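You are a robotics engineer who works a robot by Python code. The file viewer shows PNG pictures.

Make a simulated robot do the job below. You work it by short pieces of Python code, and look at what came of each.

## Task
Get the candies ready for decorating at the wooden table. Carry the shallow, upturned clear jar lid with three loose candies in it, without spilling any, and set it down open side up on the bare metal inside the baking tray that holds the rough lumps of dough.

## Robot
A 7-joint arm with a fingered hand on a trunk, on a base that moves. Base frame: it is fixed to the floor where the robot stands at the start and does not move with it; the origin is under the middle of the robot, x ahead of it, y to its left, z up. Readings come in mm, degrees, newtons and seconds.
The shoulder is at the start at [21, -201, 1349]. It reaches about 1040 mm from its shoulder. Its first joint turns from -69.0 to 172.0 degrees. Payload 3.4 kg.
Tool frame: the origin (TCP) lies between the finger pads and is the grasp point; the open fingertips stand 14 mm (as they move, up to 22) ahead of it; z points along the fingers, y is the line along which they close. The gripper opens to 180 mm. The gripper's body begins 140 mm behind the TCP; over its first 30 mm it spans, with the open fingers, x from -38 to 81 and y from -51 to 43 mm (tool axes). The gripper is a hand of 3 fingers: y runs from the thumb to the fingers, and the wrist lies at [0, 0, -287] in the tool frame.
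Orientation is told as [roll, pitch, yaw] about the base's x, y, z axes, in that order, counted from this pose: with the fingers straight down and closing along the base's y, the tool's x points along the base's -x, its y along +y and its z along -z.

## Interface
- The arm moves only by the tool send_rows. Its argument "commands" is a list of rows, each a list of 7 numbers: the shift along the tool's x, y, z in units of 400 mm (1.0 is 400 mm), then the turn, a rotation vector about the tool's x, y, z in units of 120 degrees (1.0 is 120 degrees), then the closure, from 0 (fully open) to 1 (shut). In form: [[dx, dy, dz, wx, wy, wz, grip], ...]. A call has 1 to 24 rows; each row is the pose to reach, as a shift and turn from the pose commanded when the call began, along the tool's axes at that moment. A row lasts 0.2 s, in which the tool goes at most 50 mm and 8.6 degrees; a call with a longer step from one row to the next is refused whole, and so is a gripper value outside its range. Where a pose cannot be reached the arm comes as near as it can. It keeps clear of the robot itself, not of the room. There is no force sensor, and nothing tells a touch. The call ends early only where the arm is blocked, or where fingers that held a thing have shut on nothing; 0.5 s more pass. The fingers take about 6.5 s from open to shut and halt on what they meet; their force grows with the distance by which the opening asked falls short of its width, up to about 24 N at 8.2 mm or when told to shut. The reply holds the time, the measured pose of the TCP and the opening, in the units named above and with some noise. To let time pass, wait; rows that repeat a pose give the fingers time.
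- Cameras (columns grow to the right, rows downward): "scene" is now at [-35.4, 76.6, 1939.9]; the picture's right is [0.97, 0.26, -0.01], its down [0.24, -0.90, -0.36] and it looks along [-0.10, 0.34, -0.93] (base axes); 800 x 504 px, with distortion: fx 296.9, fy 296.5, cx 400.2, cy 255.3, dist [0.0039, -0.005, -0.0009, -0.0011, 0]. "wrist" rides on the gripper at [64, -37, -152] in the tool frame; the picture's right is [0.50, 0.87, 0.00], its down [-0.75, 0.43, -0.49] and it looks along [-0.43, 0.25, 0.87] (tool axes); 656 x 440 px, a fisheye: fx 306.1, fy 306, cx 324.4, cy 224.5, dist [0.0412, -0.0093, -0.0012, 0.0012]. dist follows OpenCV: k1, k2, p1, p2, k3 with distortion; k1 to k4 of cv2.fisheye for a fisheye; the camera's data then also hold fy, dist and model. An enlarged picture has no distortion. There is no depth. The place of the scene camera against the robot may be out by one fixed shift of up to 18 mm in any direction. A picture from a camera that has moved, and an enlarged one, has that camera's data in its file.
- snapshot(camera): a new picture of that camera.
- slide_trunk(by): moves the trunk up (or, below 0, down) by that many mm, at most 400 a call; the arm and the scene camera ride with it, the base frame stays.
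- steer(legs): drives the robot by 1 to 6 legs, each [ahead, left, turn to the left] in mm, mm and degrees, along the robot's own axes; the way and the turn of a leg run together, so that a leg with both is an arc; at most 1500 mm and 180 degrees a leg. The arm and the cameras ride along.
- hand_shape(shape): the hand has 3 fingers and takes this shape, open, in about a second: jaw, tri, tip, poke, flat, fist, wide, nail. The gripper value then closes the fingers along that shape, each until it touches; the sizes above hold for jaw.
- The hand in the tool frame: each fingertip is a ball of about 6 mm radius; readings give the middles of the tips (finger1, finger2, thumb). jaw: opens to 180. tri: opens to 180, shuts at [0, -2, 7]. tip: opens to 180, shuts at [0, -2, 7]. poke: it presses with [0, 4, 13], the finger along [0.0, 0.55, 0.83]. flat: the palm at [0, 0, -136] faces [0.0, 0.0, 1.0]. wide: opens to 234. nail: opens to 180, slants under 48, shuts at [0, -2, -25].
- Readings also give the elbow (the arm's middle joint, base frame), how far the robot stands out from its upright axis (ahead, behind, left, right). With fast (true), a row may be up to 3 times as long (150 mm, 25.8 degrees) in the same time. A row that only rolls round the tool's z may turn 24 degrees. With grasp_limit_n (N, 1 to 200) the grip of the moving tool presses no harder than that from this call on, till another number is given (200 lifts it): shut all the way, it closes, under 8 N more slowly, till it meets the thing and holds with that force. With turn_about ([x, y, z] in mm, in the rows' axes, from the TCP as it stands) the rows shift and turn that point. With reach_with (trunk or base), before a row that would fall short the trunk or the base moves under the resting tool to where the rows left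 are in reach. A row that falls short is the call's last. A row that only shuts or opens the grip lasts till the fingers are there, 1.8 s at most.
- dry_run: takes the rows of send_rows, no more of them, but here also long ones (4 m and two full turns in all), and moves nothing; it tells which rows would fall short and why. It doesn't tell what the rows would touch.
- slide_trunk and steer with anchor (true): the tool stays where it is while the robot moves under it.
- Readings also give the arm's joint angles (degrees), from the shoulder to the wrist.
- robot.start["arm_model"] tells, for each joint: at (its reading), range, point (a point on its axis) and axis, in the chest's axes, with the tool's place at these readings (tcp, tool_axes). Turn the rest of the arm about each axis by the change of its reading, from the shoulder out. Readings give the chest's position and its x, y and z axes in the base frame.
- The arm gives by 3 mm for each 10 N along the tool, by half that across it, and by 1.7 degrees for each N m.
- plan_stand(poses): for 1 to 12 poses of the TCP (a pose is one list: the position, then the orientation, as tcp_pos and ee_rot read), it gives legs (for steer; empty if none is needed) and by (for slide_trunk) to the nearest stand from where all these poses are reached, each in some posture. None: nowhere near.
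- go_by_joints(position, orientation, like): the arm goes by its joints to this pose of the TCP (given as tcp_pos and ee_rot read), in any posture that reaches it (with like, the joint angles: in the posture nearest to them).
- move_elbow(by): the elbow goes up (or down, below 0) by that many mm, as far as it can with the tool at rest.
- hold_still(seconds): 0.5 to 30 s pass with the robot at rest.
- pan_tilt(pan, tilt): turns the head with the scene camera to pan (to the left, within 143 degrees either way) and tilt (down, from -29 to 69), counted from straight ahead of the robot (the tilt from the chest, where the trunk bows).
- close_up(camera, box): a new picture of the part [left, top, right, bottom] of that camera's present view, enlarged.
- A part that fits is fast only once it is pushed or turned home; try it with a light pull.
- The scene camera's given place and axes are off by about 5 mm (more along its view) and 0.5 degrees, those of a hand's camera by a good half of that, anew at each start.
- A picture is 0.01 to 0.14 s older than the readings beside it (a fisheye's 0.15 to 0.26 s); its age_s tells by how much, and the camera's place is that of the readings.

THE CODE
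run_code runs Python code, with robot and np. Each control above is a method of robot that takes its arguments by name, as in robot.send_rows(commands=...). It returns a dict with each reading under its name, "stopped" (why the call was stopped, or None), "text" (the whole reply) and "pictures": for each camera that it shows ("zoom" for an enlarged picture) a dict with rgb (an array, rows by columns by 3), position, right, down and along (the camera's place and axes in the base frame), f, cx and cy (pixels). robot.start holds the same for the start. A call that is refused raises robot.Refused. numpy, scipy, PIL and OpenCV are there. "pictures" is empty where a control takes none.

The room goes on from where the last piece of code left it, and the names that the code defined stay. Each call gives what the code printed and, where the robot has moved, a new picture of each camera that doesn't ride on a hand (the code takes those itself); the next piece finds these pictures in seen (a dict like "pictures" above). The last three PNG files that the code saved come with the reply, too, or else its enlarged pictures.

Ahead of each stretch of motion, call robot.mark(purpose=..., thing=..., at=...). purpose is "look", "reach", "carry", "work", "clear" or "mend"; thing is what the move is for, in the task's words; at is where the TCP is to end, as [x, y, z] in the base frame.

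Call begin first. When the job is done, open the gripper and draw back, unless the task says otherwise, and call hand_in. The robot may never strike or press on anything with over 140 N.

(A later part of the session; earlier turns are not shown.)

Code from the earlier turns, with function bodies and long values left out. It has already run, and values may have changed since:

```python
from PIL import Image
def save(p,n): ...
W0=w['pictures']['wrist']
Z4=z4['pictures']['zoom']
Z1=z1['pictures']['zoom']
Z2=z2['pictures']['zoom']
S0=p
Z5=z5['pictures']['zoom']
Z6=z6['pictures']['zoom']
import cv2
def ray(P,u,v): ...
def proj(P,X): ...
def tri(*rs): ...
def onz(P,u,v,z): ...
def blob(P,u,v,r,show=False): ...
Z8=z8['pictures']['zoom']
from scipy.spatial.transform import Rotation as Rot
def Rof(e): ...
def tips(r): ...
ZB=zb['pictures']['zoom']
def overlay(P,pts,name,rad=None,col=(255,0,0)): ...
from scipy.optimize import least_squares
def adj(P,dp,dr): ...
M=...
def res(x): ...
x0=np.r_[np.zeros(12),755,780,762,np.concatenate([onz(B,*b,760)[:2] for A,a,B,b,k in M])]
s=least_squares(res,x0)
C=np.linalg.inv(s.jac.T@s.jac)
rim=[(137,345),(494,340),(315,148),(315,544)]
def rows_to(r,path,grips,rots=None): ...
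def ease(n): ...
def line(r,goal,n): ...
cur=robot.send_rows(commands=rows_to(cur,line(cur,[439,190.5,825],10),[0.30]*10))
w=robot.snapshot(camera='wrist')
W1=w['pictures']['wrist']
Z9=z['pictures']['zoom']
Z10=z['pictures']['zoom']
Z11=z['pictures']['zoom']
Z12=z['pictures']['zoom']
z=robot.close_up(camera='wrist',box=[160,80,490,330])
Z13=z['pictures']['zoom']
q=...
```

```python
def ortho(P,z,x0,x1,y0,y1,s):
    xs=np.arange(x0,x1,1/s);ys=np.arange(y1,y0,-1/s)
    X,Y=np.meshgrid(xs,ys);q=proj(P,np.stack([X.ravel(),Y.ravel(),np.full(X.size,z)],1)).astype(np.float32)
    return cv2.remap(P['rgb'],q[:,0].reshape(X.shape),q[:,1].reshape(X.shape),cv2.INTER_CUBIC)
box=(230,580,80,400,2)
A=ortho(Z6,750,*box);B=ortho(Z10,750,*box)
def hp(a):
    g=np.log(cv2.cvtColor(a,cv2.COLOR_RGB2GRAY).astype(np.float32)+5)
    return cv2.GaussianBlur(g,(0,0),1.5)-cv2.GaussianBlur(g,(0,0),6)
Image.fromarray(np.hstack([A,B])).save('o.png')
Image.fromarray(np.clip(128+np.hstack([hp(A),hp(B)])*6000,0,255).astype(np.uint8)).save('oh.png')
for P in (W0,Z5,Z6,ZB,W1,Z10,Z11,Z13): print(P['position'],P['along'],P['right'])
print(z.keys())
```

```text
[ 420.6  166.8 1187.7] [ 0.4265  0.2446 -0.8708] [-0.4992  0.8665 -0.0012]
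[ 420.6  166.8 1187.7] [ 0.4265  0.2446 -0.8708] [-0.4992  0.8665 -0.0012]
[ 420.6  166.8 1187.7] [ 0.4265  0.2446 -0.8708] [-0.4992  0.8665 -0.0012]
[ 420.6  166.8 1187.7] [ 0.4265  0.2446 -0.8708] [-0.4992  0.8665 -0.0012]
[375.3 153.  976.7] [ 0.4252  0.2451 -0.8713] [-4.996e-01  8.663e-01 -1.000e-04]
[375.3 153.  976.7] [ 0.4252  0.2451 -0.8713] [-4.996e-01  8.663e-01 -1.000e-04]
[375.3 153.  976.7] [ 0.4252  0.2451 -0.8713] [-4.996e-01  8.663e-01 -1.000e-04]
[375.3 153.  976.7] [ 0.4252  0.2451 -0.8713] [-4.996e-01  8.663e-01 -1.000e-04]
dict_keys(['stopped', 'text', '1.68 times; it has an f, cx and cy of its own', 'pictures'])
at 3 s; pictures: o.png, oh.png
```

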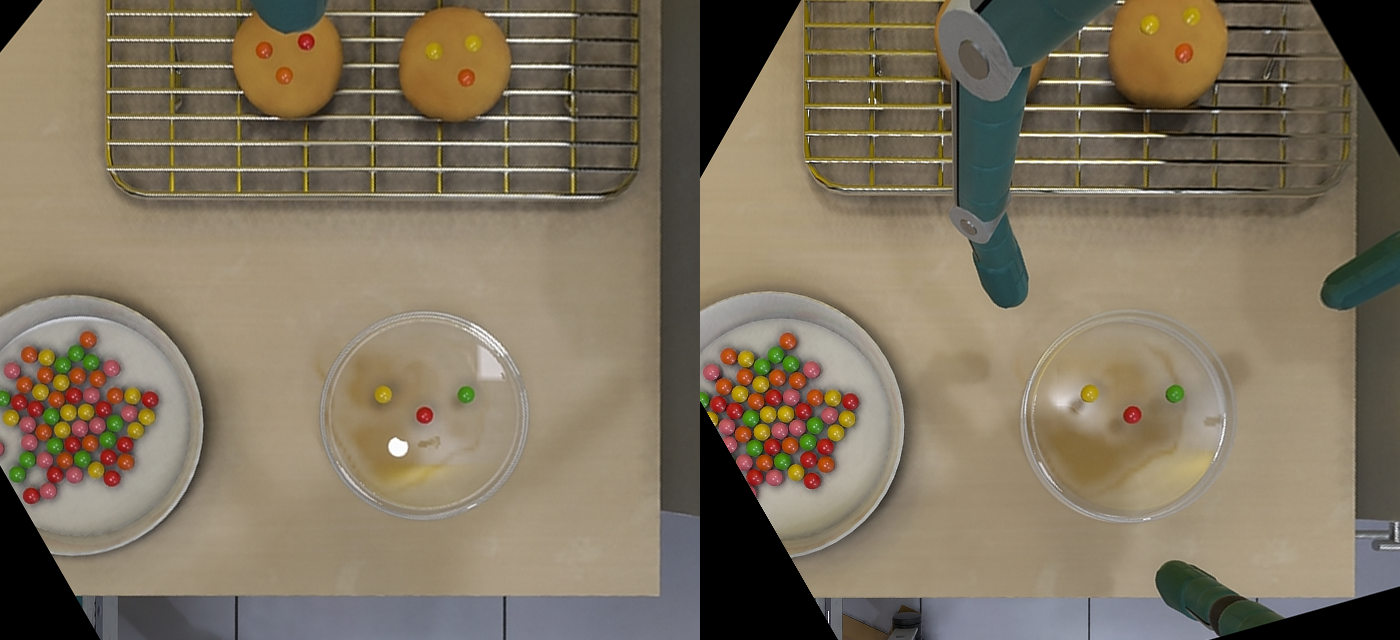

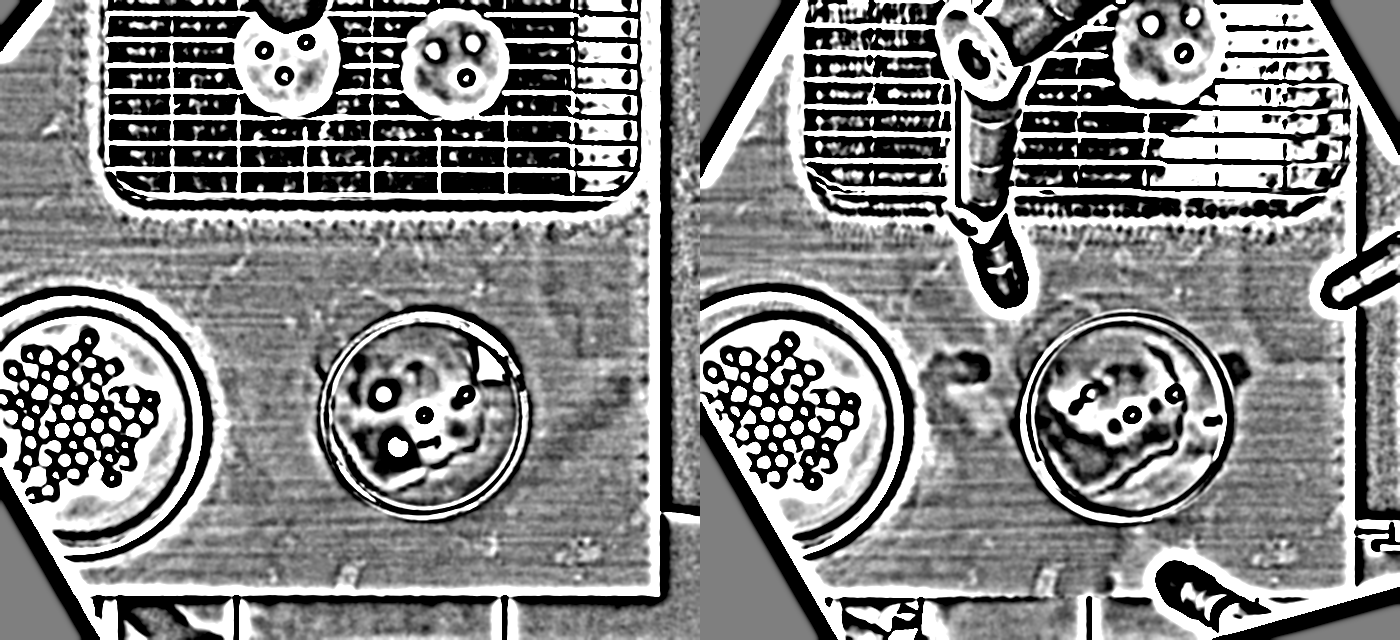

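```python
hA,hB=np.clip(hp(A),-.02,.02),np.clip(hp(B),-.02,.02)
def o2w(u,v,z=750): return np.array([box[0]+u/2,box[3]-v/2,z])
def match(hA,hB,u,v,r=18,sr=10):
    t=hA[v-r:v+r+1,u-r:u+r+1];S=hB[v-r-sr:v+r+sr+1,u-r-sr:u+r+sr+1]
    c=cv2.matchTemplate(S,t,cv2.TM_CCOEFF_NORMED);j,i=np.unravel_index(c.argmax(),c.shape)
    if not(0<i<2*sr and 0<j<2*sr):return None
    dx=.5*(c[j,i-1]-c[j,i+1])/(c[j,i-1]-2*c[j,i]+c[j,i+1]);dy=.5*(c[j-1,i]-c[j+1,i])/(c[j-1,i]-2*c[j,i]+c[j+1,i])
    return i-sr+dx,j-sr+dy,c.max()
TM=[]
for u,v in [(52,128),(60,50),(45,180),(45,250),(235,266),(290,320),(378,248),(432,258),(365,290),(510,260),(540,295),(578,550),(492,545),(348,570),(266,540),(408,540),(250,505),(610,365),(600,480),(180,250),(240,315),(210,560),(550,420),(620,550)]:
    m=match(hA,hB,u,v)
    if m and m[2]>.55:
        a=proj(Z6,o2w(u,v))[0];b=proj(Z10,o2w(u+m[0],v+m[1]))[0]
        TM.append((a,b));print(u,v,np.round(m,2),tri(ray(Z6,*a),ray(Z10,*b)))
LC=[((382.6,309.8),(425.5,315.3)),((315,359),(326.2,377.5)),((309.1,444),(319.7,482.5))]
def onzf(P,u,v,z): o,d=ray(P,u,v);return o+d*(z-o[2])/d[2]
def res(x):
    out=list(x[0:3]/.25)+list(x[3:6]/.4)+list(x[6:9]/.1)
    f0=lambda P:adj(P,0,x[0:3]);f1=lambda P:adj(P,x[3:6],x[0:3]+x[6:9])
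    for a,b in TM: out+=list((onzf(f0(Z6),*a,x[9])-onzf(f1(Z10),*b,x[9]))[:2]/.3)
    for a,b in LC: out+=list((onzf(f0(Z5),*a,x[10])-onzf(f1(Z11),*b,x[10]))[:2]/.1)
    return np.array(out)
s=least_squares(res,np.r_[np.zeros(9),746,760],loss='soft_l1');C=np.linalg.inv(s.jac.T@s.jac)
np.set_printoptions(suppress=True,linewidth=150)
print(s.x.round(2),np.sqrt(np.diag(C)).round(2),s.fun.round(1))
BA=s.x
for i,bx in enumerate([[290,85,360,135],[290,190,360,240],[245,130,305,190]]):
    z=robot.close_up(camera='wrist',box=bx);globals()['ZR%d'%i]=z['pictures']['zoom'];save(z['pictures']['zoom'],'r%d.png'%i)
```

```text
45 180 [0.62 4.78 0.81] (array([249.8, 311.9, 743.8]), [0.3, 0.3])
45 250 [0.3  4.33 0.77] (array([249.6, 276.4, 743.5]), [0.5, 0.5])
235 266 [0.34 4.7  0.87] (array([346.4, 268.9, 741.5]), [0.3, 0.3])
378 248 [-0.31  5.56  0.7 ] (array([419.6, 277.3, 743.3]), [0.7, 0.7])
432 258 [-1.52  5.08  0.8 ] (array([446.8, 272.1, 743.7]), [0.6, 0.6])
365 290 [-1.09  4.35  0.85] (array([412.7, 256.1, 743.2]), [0.4, 0.4])
510 260 [-2.73  5.05  0.7 ] (array([486.2, 271. , 743.9]), [0.6, 0.6])
540 295 [-4.24  4.7   0.75] (array([501.5, 253.5, 742.9]), [0.4, 0.4])
578 550 [-3.44  2.35  0.94] (array([519.8, 124. , 745.9]), [0.7, 0.7])
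348 570 [-0.56  2.48  0.86] (array([403.8, 114.5, 750.8]), [0.6, 0.6])
266 540 [-0.77  2.71  0.86] (array([362.9, 129.4, 750.8]), [0.7, 0.7])
250 505 [-0.49  2.93  0.8 ] (array([353.8, 146.4, 741. ]), [0.7, 0.7])
610 365 [-4.35  4.37  0.77] (array([536.8, 217.6, 744. ]), [0.7, 0.7])
600 480 [-4.08  3.61  0.69] (array([531.3, 159.1, 744.8]), [0.8, 0.8])
180 250 [2.09 4.82 0.73] (array([318.5, 277.1, 741.5]), [0.5, 0.5])
240 315 [-1.03  4.39  0.67] (array([348.3, 244.3, 739.6]), [0.0, 0.0])
210 560 [0.29 2.56 0.85] (array([340. , 122.8, 776.2]), [0.2, 0.2])
550 420 [0.09 3.31 0.79] (array([505.4, 189.3, 749. ]), [0.8, 0.8])
620 550 [-3.54  2.11  0.71] (array([541. , 124.1, 746.2]), [0.6, 0.6])
[ -0.27  -0.21   0.07  -0.     0.25   0.     0.06  -0.15  -0.03 746.48 764.16] [0.14 0.1  0.26 0.39 0.48 0.4  0.09 0.07 0.04 1.01 0.94] [-1.1 -0.8  0.3 -0.   0.6  0.   0.6 -1.5 -0.3  0.5  0.2  1.1 -0.1 -0.5  0.  -1.3  0.8 -0.1 -0.   0.2 -0.6  0.5 -0.3  2.4 -0.4 -0.1 -0.2 -0.5 -0.1
  1.  -0.3  0.8 -0.3  1.   0.   0.6  0.7 -2.9  0.2  1.8 -0.  -0.1 -0.3 -5.3 -0.8 -0.9 -0.6 -0.8 -0.5 -0.3  0.7  0.4  0.9]
at 3 s; pictures: r0.png, r1.png, r2.png
```

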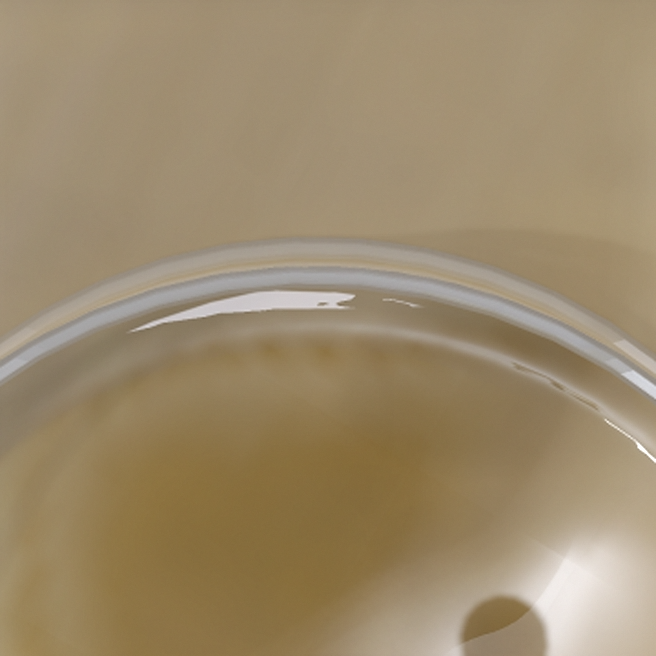

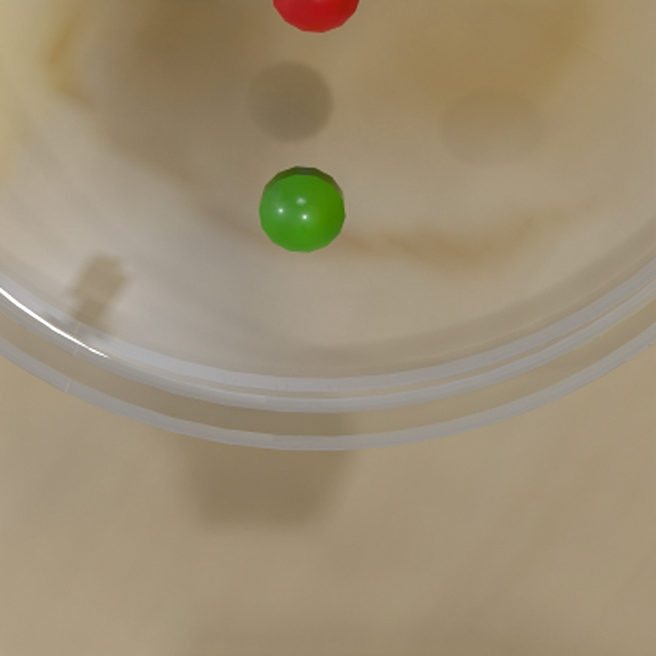

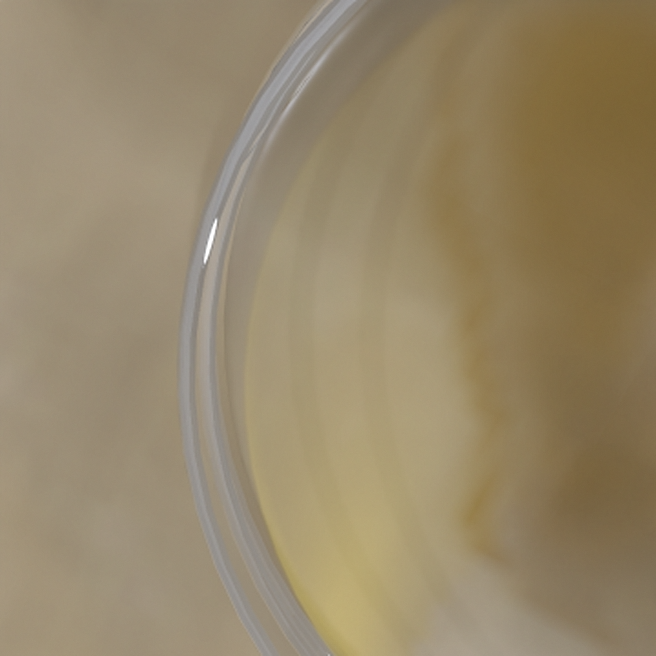

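```python
f0=lambda P:adj(P,0,BA[0:3]);f1=lambda P:adj(P,BA[3:6],BA[0:3]+BA[6:9])
CAN=np.array([onzf(f1(Z11),*b,BA[10]) for a,b in LC]);print(CAN)
# scene camera correction from known points
KP=[(Z4,(328.7,198.5),CAN[0]),(Z4,(385.9,246.3),CAN[1]),(Z4,(449.9,232.2),CAN[2]),(Z1,(601.5,496.5),onzf(f0(Z6),113.5,436,BA[9])),
(Z1,(522.5,170.5),tri(ray(f0(Z6),427,489.5),ray(f1(Z10),383.5,594))[0]),(Z1,(319,293.5),tri(ray(f0(Z6),390,174.5),ray(f1(Z10),358,212))[0]),(Z1,(290,251),tri(ray(f0(Z6),454.5,152),ray(f1(Z10),456,179))[0])]
print([k[2] for k in KP])
def res(x):
    out=list(x[0:3]/12)+list(x[3:6]/.4)
    for P,a,X in KP: out+=list((proj(adj(P,x[:3],x[3:]),X)[0]-a)/1.)
    return np.array(out)
s=least_squares(res,np.zeros(6));SC=s.x;print(SC.round(2),s.fun.round(1))
fs=lambda P:adj(P,SC[:3],SC[3:])
def polar(P,c,z,r0=36,r1=64,s=10):
    th=np.radians(np.arange(0,360,1/3));rr=np.arange(r1,r0,-1/s)
    T,Rr=np.meshgrid(th,rr);q=proj(P,np.stack([c[0]+(Rr*np.cos(T)).ravel(),c[1]+(Rr*np.sin(T)).ravel(),np.full(T.size,z)],1)).astype(np.float32)
    im=cv2.remap(P['rgb'],q[:,0].reshape(T.shape),q[:,1].reshape(T.shape),cv2.INTER_CUBIC).astype(float)
    return np.clip((im-np.median(im,(0,1)))*3+128,0,255).astype(np.uint8)
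c=onzf(f0(Z5),315.5,355,765);print(c)
Image.fromarray(np.vstack([polar(P,c,765) for P in (f0(Z5),f1(Z11),fs(Z4))])).save('pol.png')
```

```text
[[422.91147442 200.00794817 764.16077217]
 [442.92074267 189.97268419 764.16077217]
 [462.95347027 199.9816657  764.16077217]]
[array([422.91147442, 200.00794817, 764.16077217]), array([442.92074267, 189.97268419, 764.16077217]), array([462.95347027, 199.9816657 , 764.16077217]), array([561.71119763,  99.91907548, 746.48310863]), array([461.5, 347.1, 776.6]), array([307.4, 197.9, 753.5]), array([277.2, 227.5, 754.3])]
[ -0.31  -1.84 -13.86  -0.02   0.22  -0.05] [-0.  -0.2 -1.2 -0.   0.6 -0.1 -0.4 -0.3  0.2  0.   0.3 -0.2 -0.5  0.2  0.1  0.3 -0.1  0.8  0.3  0.1]
[441.90221173 189.59842251 765.        ]
at 3 s; pictures: pol.png
```

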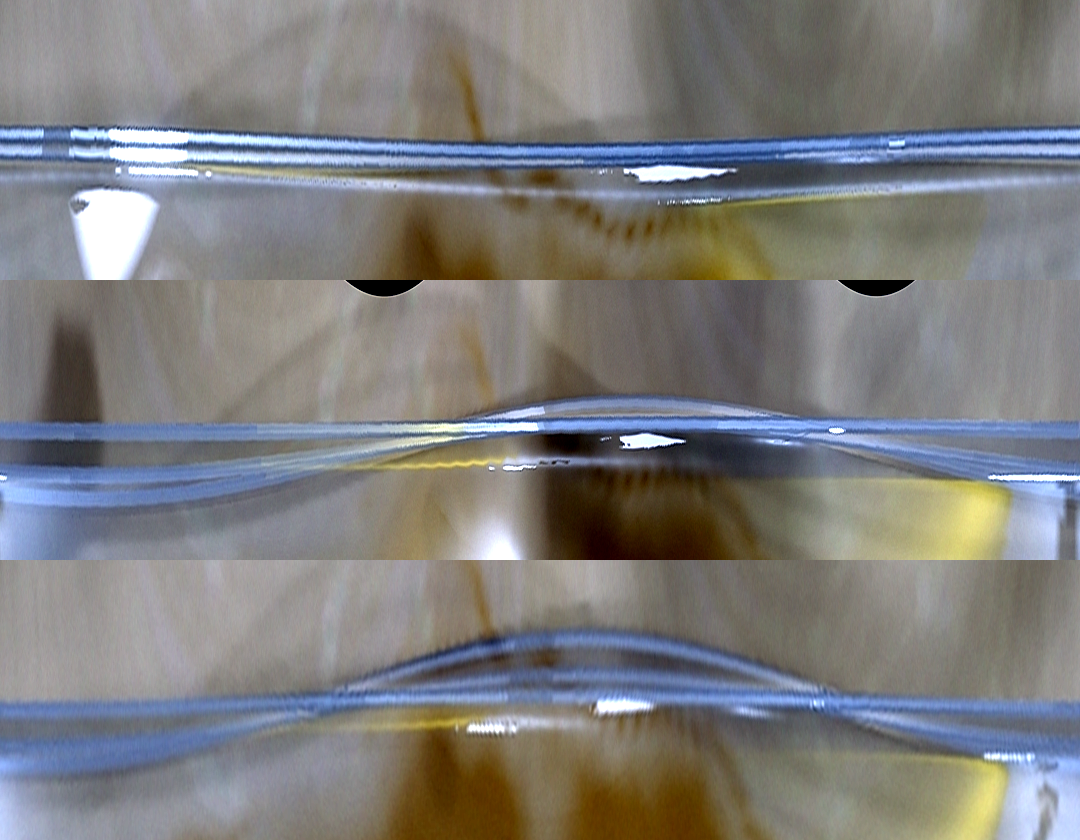

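```python
for a,b,c_ in [((377,290),(415,268),(297,206)),((310,337),(320,329),(354,254)),((305,422),(314,431),(418,240))]:
    print(tri(ray(f0(Z5),*a),ray(f1(Z11),*b)),tri(ray(f0(Z5),*a),ray(fs(Z4),*c_)))
def circ(c,r,z,n=90):
    t=np.linspace(0,2*np.pi,n,endpoint=False);return np.stack([c[0]+r*np.cos(t),c[1]+r*np.sin(t),np.full(n,z)],1)
def enh(P,k=2.5,s=1.6):
    im=cv2.resize(P['rgb'],None,fx=s,fy=s,interpolation=cv2.INTER_CUBIC).astype(float)
    return np.clip((im-np.median(im,(0,1)))*k+128,0,255).astype(np.uint8)
def dots(im,P,pts,col,s=1.6):
    for q in (proj(P,pts)+.5)*s-.5: cv2.circle(im,(int(q[0]*16),int(q[1]*16)),20,col,-1,cv2.LINE_AA,4)
for P,n in ((f1(Z11),'e1.png'),(fs(Z4),'e2.png'),(f0(Z5),'e0.png')):
    im=enh(P);dots(im,P,circ([443,190],51,761.5,36),(255,0,0));dots(im,P,circ([443,190],51,746.5,36),(0,255,0))
    Image.fromarray(im).save(n)
```

```text
(array([419.5, 197. , 747.1]), [0.2, 0.2]) (array([419.5, 196.8, 747.6]), [0.3, 0.3])
(array([439.5, 186.5, 748.6]), [0.1, 0.1]) (array([439.5, 186.5, 747.6]), [0.2, 0.2])
(array([460.2, 197. , 746.6]), [0.3, 0.3]) (array([460.1, 196.8, 746.9]), [0.4, 0.4])
at 3 s; pictures: e1.png, e2.png, e0.png
```

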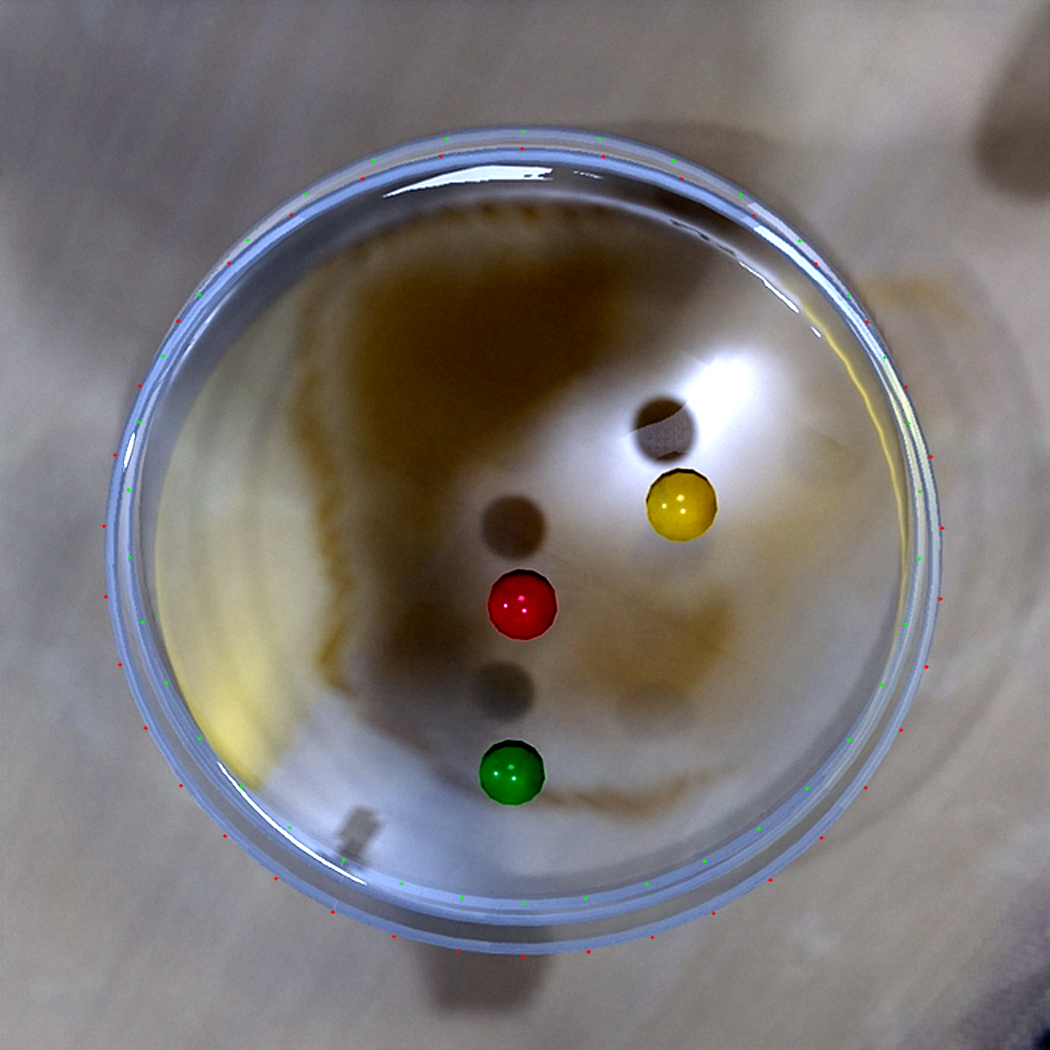

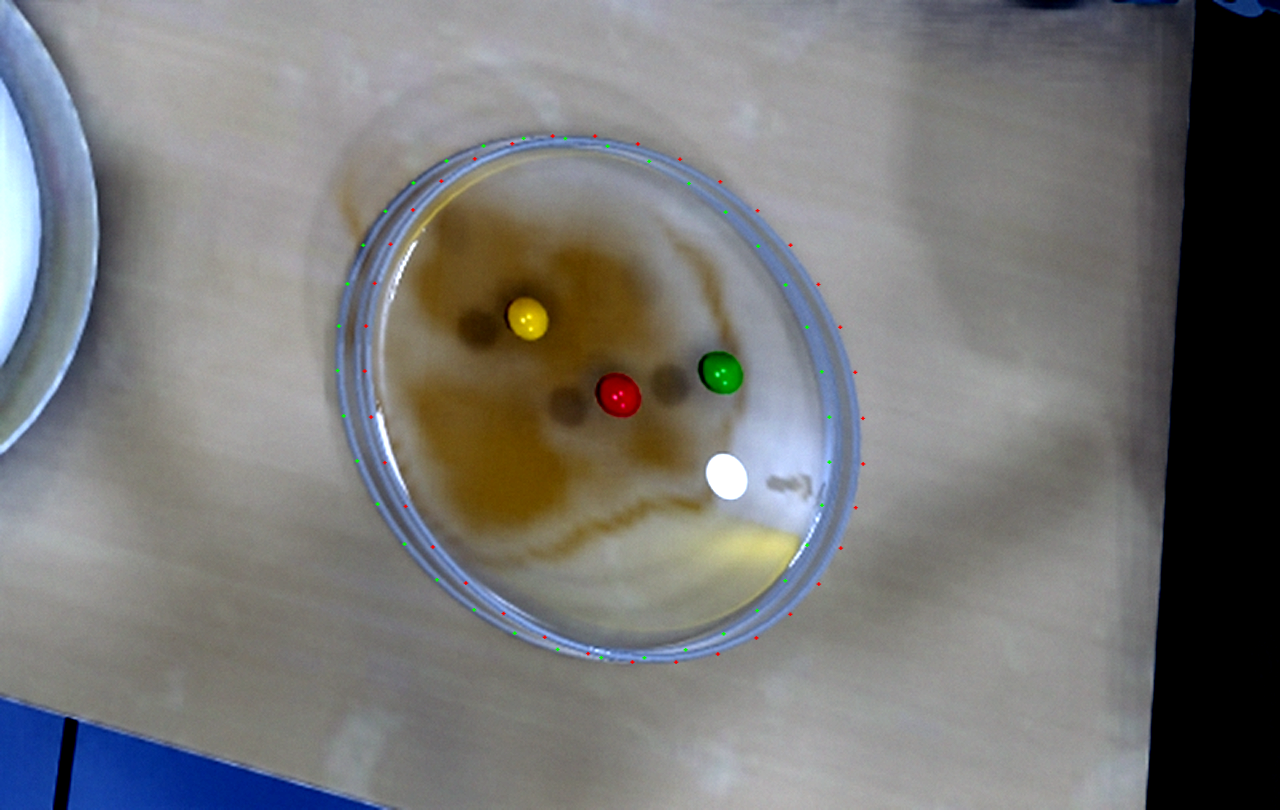

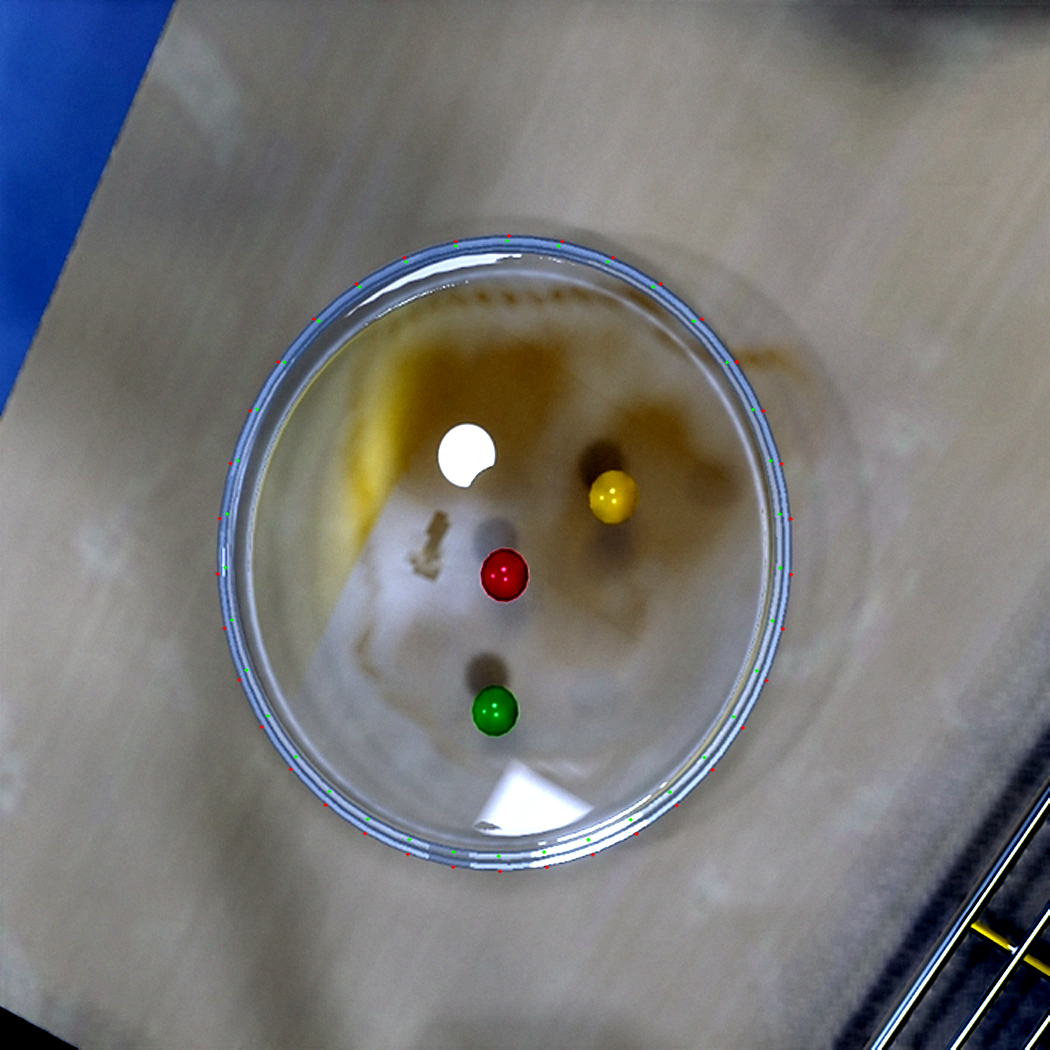

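```python
def avgzoom(cam,bx,n=5):
    Ps=[robot.close_up(camera=cam,box=bx)['pictures']['zoom'] for _ in range(n)]
    Q=dict(Ps[0]);Q['rgb']=np.mean([P['rgb'].astype(np.float32) for P in Ps],0);return Q
Q1=avgzoom('wrist',[300,175,380,235]);Q2=avgzoom('wrist',[335,100,400,175]);Q3=avgzoom('wrist',[236,78,420,245])
Image.fromarray(enh(Q1,4,1.5)).save('q1.png');Image.fromarray(enh(Q2,4,1.5)).save('q2.png')
o=ortho(f1(Q3),746.5,373,513,120,265,7)
g=np.log(o.mean(2)+5);g=cv2.GaussianBlur(g,(0,0),1.5)-cv2.GaussianBlur(g,(0,0),20)
Image.fromarray(np.clip(128+g*1800,0,255).astype(np.uint8)).save('q3.png')
print(Q3['position'])
```

```text
code14:7: RuntimeWarning: invalid value encountered in log
  g=np.log(o.mean(2)+5);g=cv2.GaussianBlur(g,(0,0),1.5)-cv2.GaussianBlur(g,(0,0),20)
code14:8: RuntimeWarning: invalid value encountered in cast
  Image.fromarray(np.clip(128+g*1800,0,255).astype(np.uint8)).save('q3.png')
[375.3 153.  976.7]
at 3 s; pictures: q1.png, q2.png, q3.png
```

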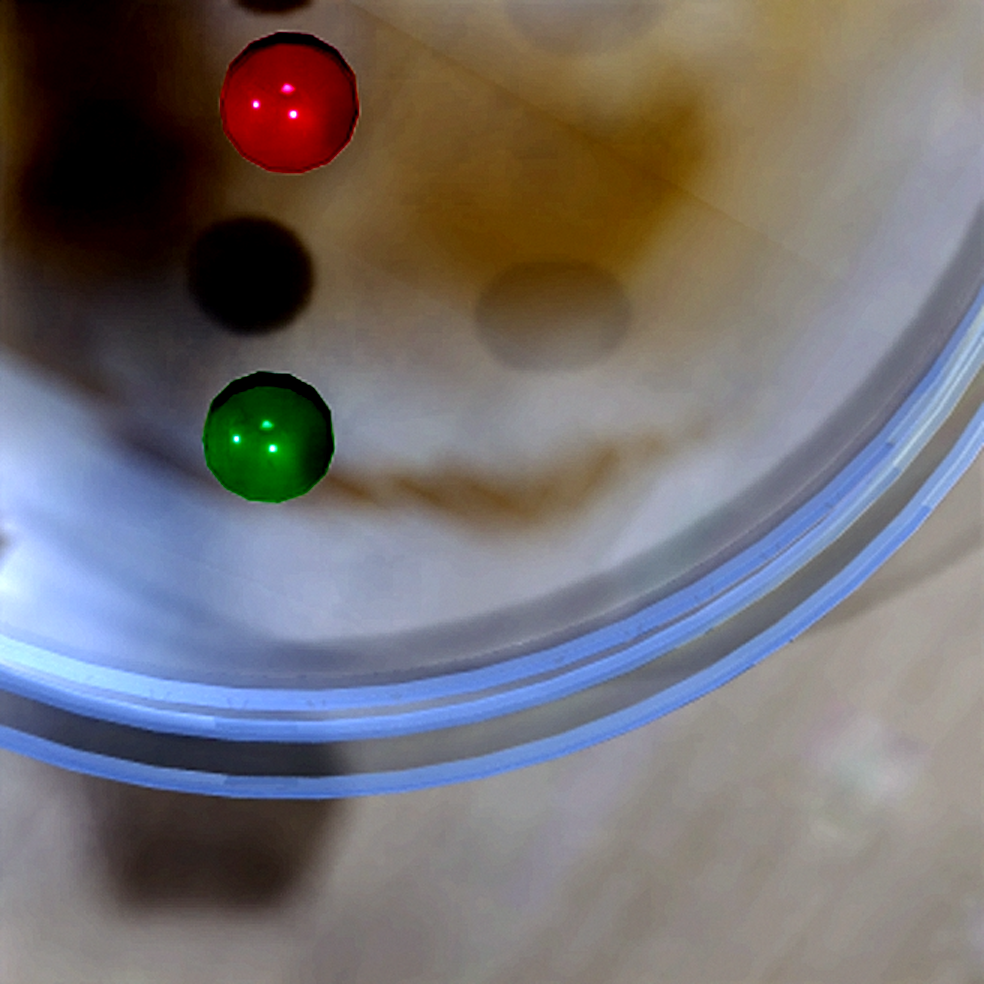

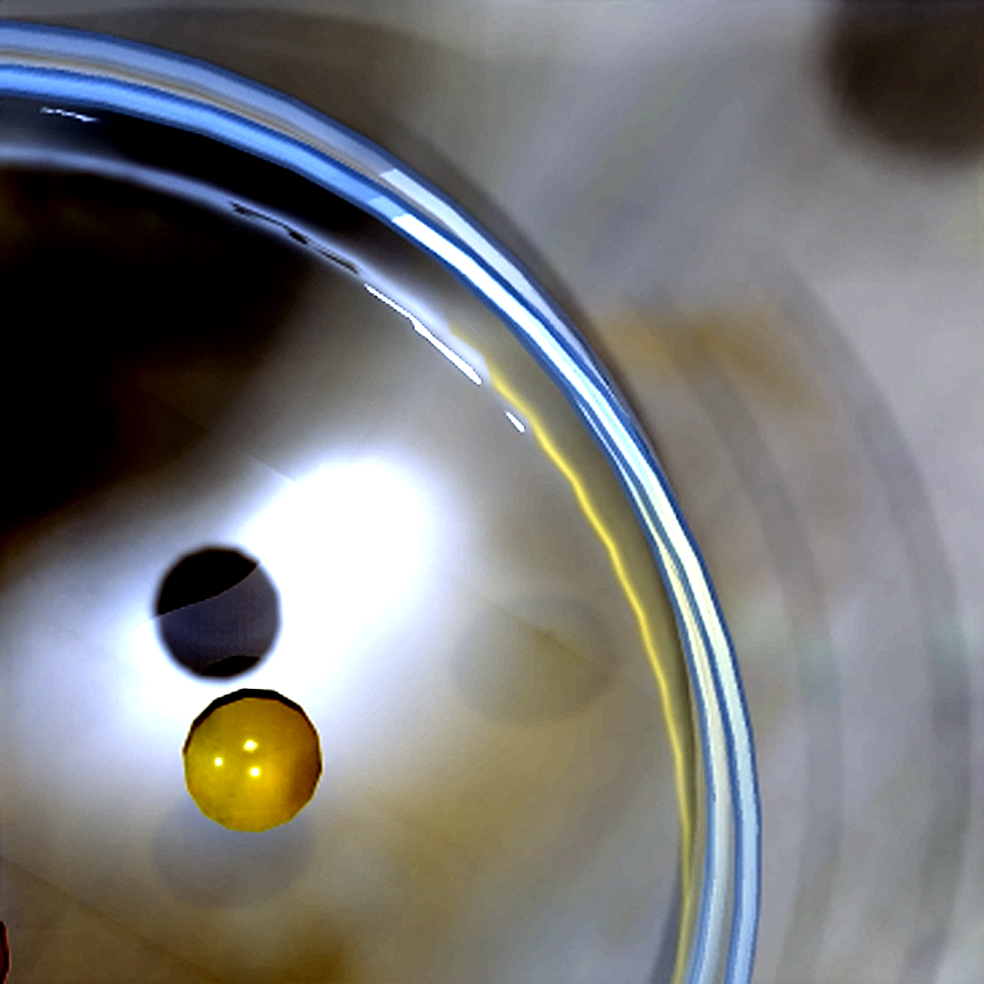

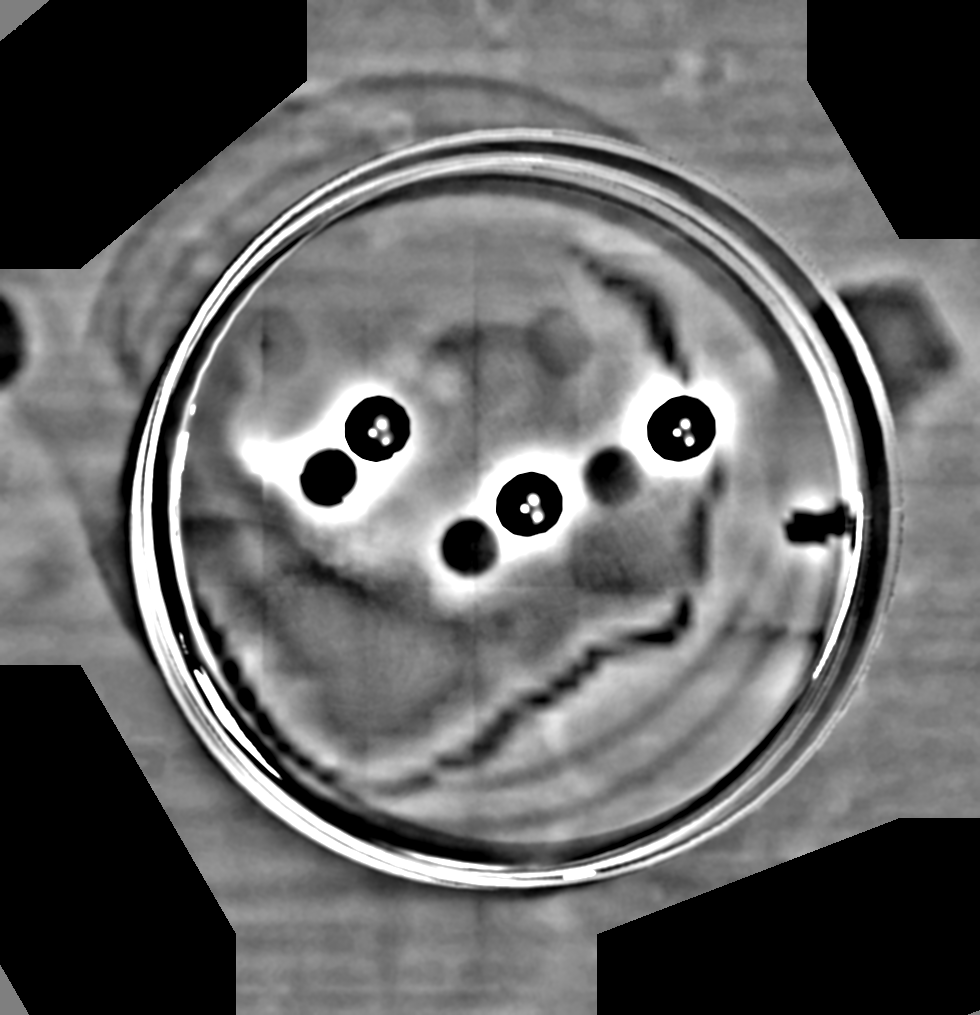

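```python
T0=avgzoom('scene',[325,250,490,360],3);T0['rgb']=T0['rgb'].astype(np.uint8)
o=ortho(fs(T0),750,-380,220,80,500,2);Image.fromarray(o).save('tray.png')
print('rim',[onz(fs(Z2),*q,772) for q in [(218,94),(480,154),(414,431),(132,358)]])
for poses in ([[443,190,762,0,0,0],[443,190,930,0,0,0],[100,230,930,0,0,37],[-250,232,930,0,0,75],[-250,232,764,0,0,75]],
              [[443,190,762,0,0,0],[-250,232,764,0,0,0]],
              [[-450,500,800,0,0,75]],[[1500,-300,900,0,0,0]],[[-200,-1800,900,0,0,-90],[400,-1800,900,0,0,-90]]):
    print(robot.plan_stand(poses=poses)['text'].replace('\n',' | '))
z=robot.close_up(camera='scene',box=[340,330,480,430]);save(z['pictures']['zoom'],'col.png')
```

```text
rim [array([-326.4,  421.4,  772. ]), array([-63.1, 428.2, 772. ]), array([-58.5, 163.5, 772. ]), array([-322.8,  158.5,  772. ])]
legs: [[0.0, 0.0, 15.0]] | by: 0.0
legs: [] | by: -100.0
legs: [[0.0, 0.0, -90.0]] | by: -100.0
legs: [[900.0, -150.0, 0.0]] | by: 0.0
legs: [[75.0, -1125.0, 0.0]] | by: 0.0
at 3 s; pictures: scene, tray.png, col.png
```

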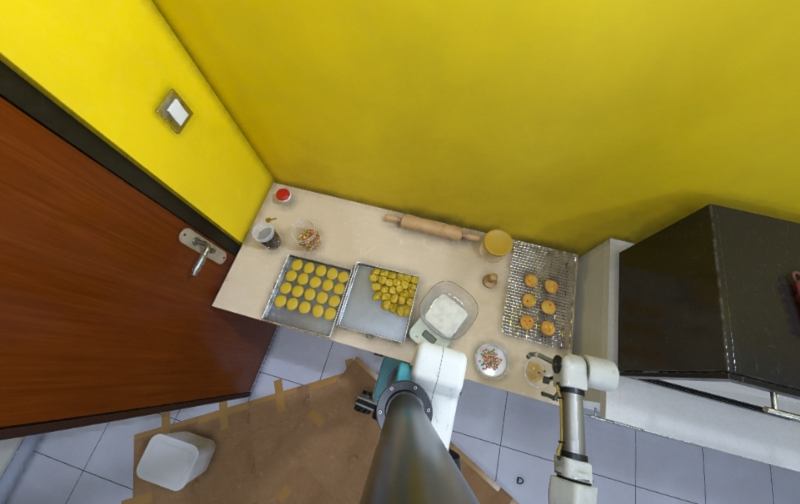

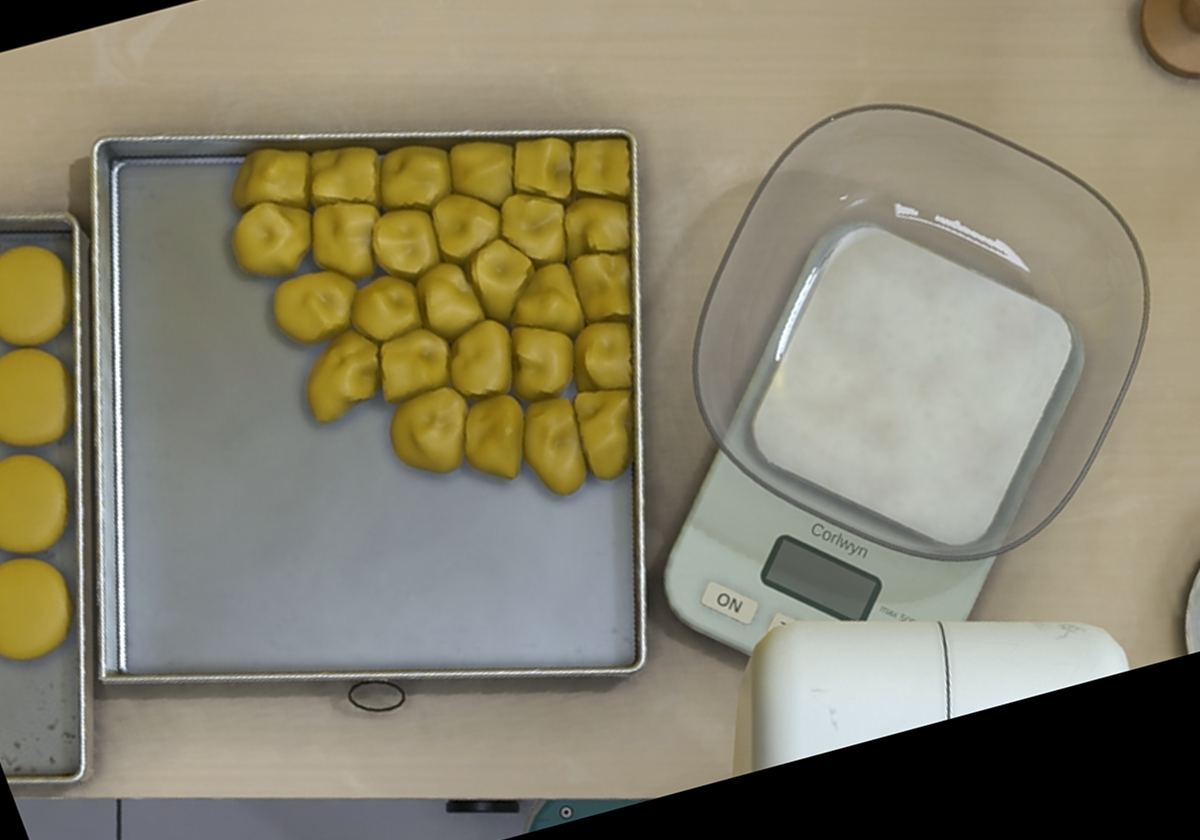

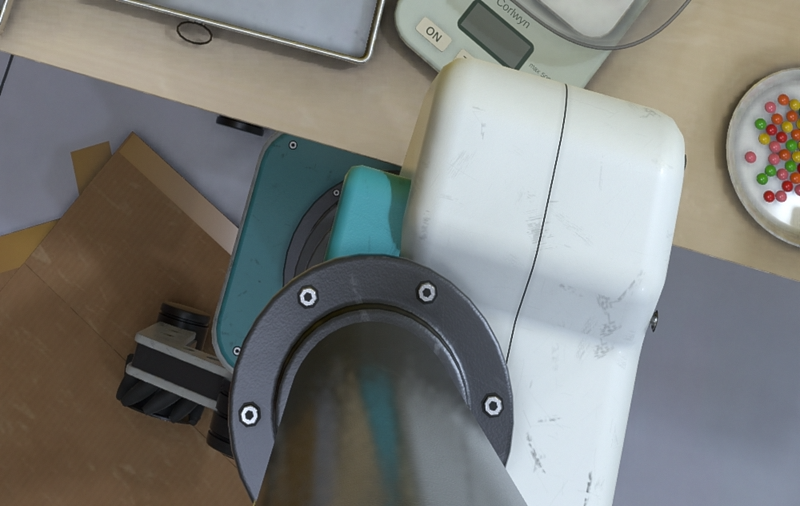

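```python
robot.mark(purpose='reach',thing='clear jar lid with three candies (from a stand that also reaches the baking tray)',at=[439,190,825])
cur=robot.steer(legs=[[-30,-90,25]],anchor=True)
print(cur['stopped'],cur['text'])
```

```text
None t: 7.3
tcp_pos: [441.3, 185.6, 824.4]
ee_rot: [0.3, 0.1, 0.1]
gripper_width: 127.0
shape: jaw
fingertips: [[60.1, 34.6, 7.9], [-60.4, 34.5, 8.4], [0.4, -69.0, 6.7]]
joint angles: [61.8, 13.1, -90.8, 92.6, 60.7, -84.5, 16.0]
elbow: [424.0, -178.8, 1168.2]
trunk travel left (down, up): [-454.0, 88.0]
robot x, y, heading: [-8.5, -94.9, 24.7]
stands out: [615.0, 289.0, 257.0, 329.0]
chest position: [20.7, -96.7, 1351.9]
chest axes: [[0.9076, 0.4193, -0.0225], [-0.4191, 0.9079, 0.0107], [0.0249, -0.0003, 0.9997]]
head pan, tilt: [105.2, 68.8]
at 7 s; pictures: scene
```

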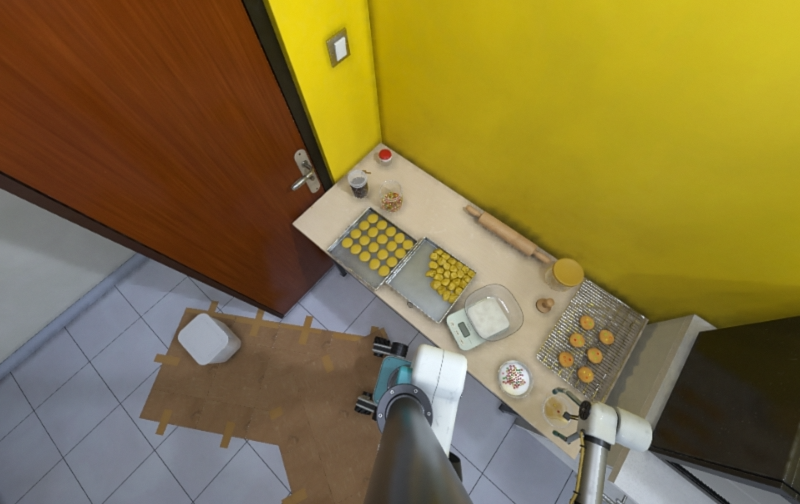

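```python
def leg_to(r,x,y,h):
    x0,y0,h0=r['robot x, y, heading'];t=np.radians(h-h0);a=np.radians(h0)+t/2
    k=np.sinc(t/2/np.pi);d=np.array([x-x0,y-y0])
    return [float((d[0]*np.cos(a)+d[1]*np.sin(a))/k),float((-d[0]*np.sin(a)+d[1]*np.cos(a))/k),float(h-h0)]
L=leg_to(cur,-130,-230,85);print(L)
cur=robot.steer(legs=[L],anchor=True)
print(cur['stopped'],cur['text'])
robot.mark(purpose='look',thing='jar lid and baking tray',at=cur['tcp_pos'])
cur=robot.pan_tilt(pan=-10,tilt=66)
print(cur['text'])
W2=robot.snapshot(camera='wrist')['pictures']['wrist'];save(W2,'w2.png')
```

```text
[-189.0173493576065, 22.59288411804149, 60.3]
None t: 16.2
tcp_pos: [440.4, 186.4, 825.3]
ee_rot: [0.3, -0.2, 0.4]
gripper_width: 127.0
shape: jaw
fingertips: [[60.1, 34.6, 7.9], [-60.4, 34.5, 8.4], [0.4, -69.0, 6.7]]
joint angles: [50.2, 74.2, -77.0, 97.9, 73.9, -66.5, 21.0]
elbow: [443.3, -142.9, 1267.1]
trunk travel left (down, up): [-455.0, 87.0]
robot x, y, heading: [-126.1, -228.8, 85.2]
stands out: [518.0, 285.0, 259.0, 658.0]
chest position: [-105.0, -232.3, 1352.4]
chest axes: [[0.0814, 0.9967, -0.0025], [-0.9965, 0.0815, 0.0193], [0.0194, 0.0009, 0.9998]]
head pan, tilt: [105.2, 68.8]
t: 18.6
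tcp_pos: [441.6, 187.7, 826.6]
ee_rot: [0.3, -0.2, 0.4]
gripper_width: 127.0
shape: jaw
fingertips: [[60.1, 34.6, 7.9], [-60.4, 34.5, 8.4], [0.4, -69.0, 6.7]]
joint angles: [50.3, 74.3, -77.0, 97.9, 74.0, -66.6, 20.9]
elbow: [442.0, -145.2, 1266.8]
trunk travel left (down, up): [-455.0, 87.0]
robot x, y, heading: [-126.1, -228.8, 85.2]
stands out: [519.0, 285.0, 259.0, 659.0]
chest position: [-105.0, -232.3, 1352.4]
chest axes: [[0.0817, 0.9967, -0.0025], [-0.9965, 0.0817, 0.0193], [0.0194, 0.0009, 0.9998]]
head pan, tilt: [-10.1, 66.0]
at 19 s; pictures: scene, w2.png
```

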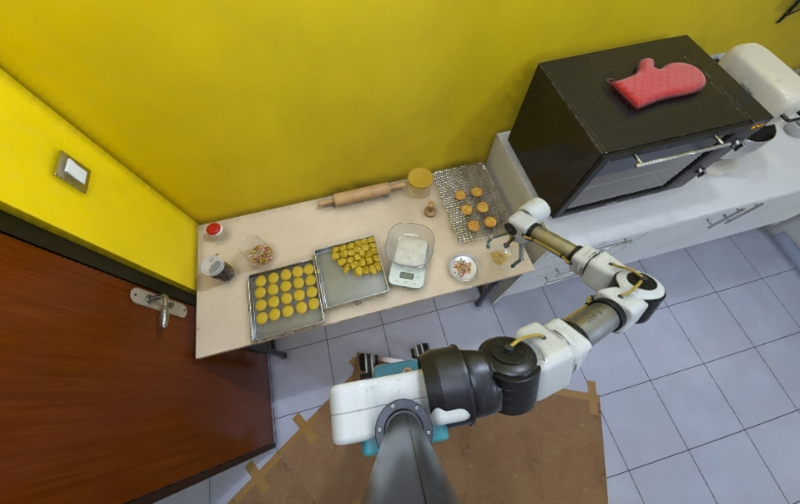

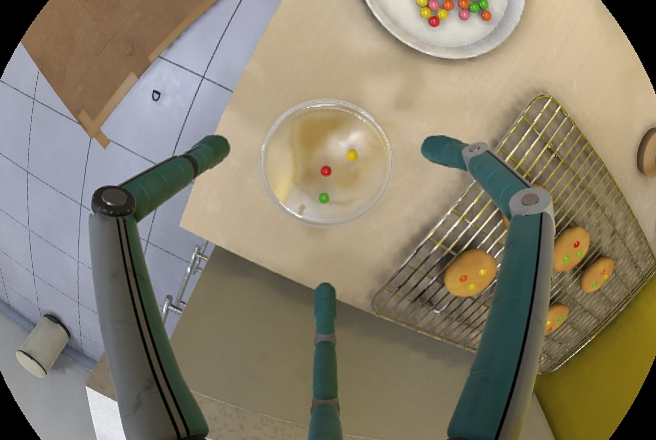

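```python
S2=seen['scene'];print(S2['position'])
z=robot.close_up(camera='wrist',box=[244,85,404,245]);Z14=z['pictures']['zoom']
def candies(P,guess,r=34):
    out=[]
    for q in proj(P,guess): out.append(blob(P,*q,r))
    return np.array(out)
b=candies(f0(Z14),CAN);print(b,Z14['position'])
print([onzf(f0(Z14),*q[:2],BA[10]).round(2) for q in b])
Z15=robot.close_up(camera='scene',box=[300,205,450,320])['pictures']['zoom'];save(Z15,'z15.png')
Z16=robot.close_up(camera='scene',box=[470,230,540,280])['pictures']['zoom'];save(Z16,'z16.png')
print({k:v for k,v in Z15.items() if k!='rgb'})
path=[[442,190,762],[442,190,915],[270,200,915],[100,210,915],[-75,220,915],[-252,228,915],[-252,228,764]]
yaws=[0,0,19,37,56,75,75]
print(robot.dry_run(commands=rows_to(cur,path,[.3]*7,[Rof([0,0,y]) for y in yaws]))['text'])
```

```text
[ -77.2 -195.5 1945.5]
[[436.07681709 310.65300264  42.98961734]
 [336.75027503 372.08043027  41.66607876]
 [328.91163262 476.1458786   38.2735169 ]] [376.8 150.  978. ]
[array([422.9 , 200.01, 764.16]), array([442.93, 190.06, 764.16]), array([462.87, 200.05, 764.16])]
{'position': array([ -77.2, -195.5, 1945.5]), 'right': array([ 0.9669, -0.2544, -0.0193]), 'down': array([-0.2403, -0.8825, -0.4044]), 'along': array([ 0.0859,  0.3956, -0.9144]), 'f': 1302.8, 'cx': 510.0, 'cy': 220.9, 'age_s': 0.019}
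every row is in reach
fingertips at the last pose, as now bent (base frame): [[-304.0, 181.0, 754.0], [-273.0, 297.0, 754.0], [-189.0, 212.0, 755.0]]
at 19 s; pictures: scene, z15.png, z16.png
```

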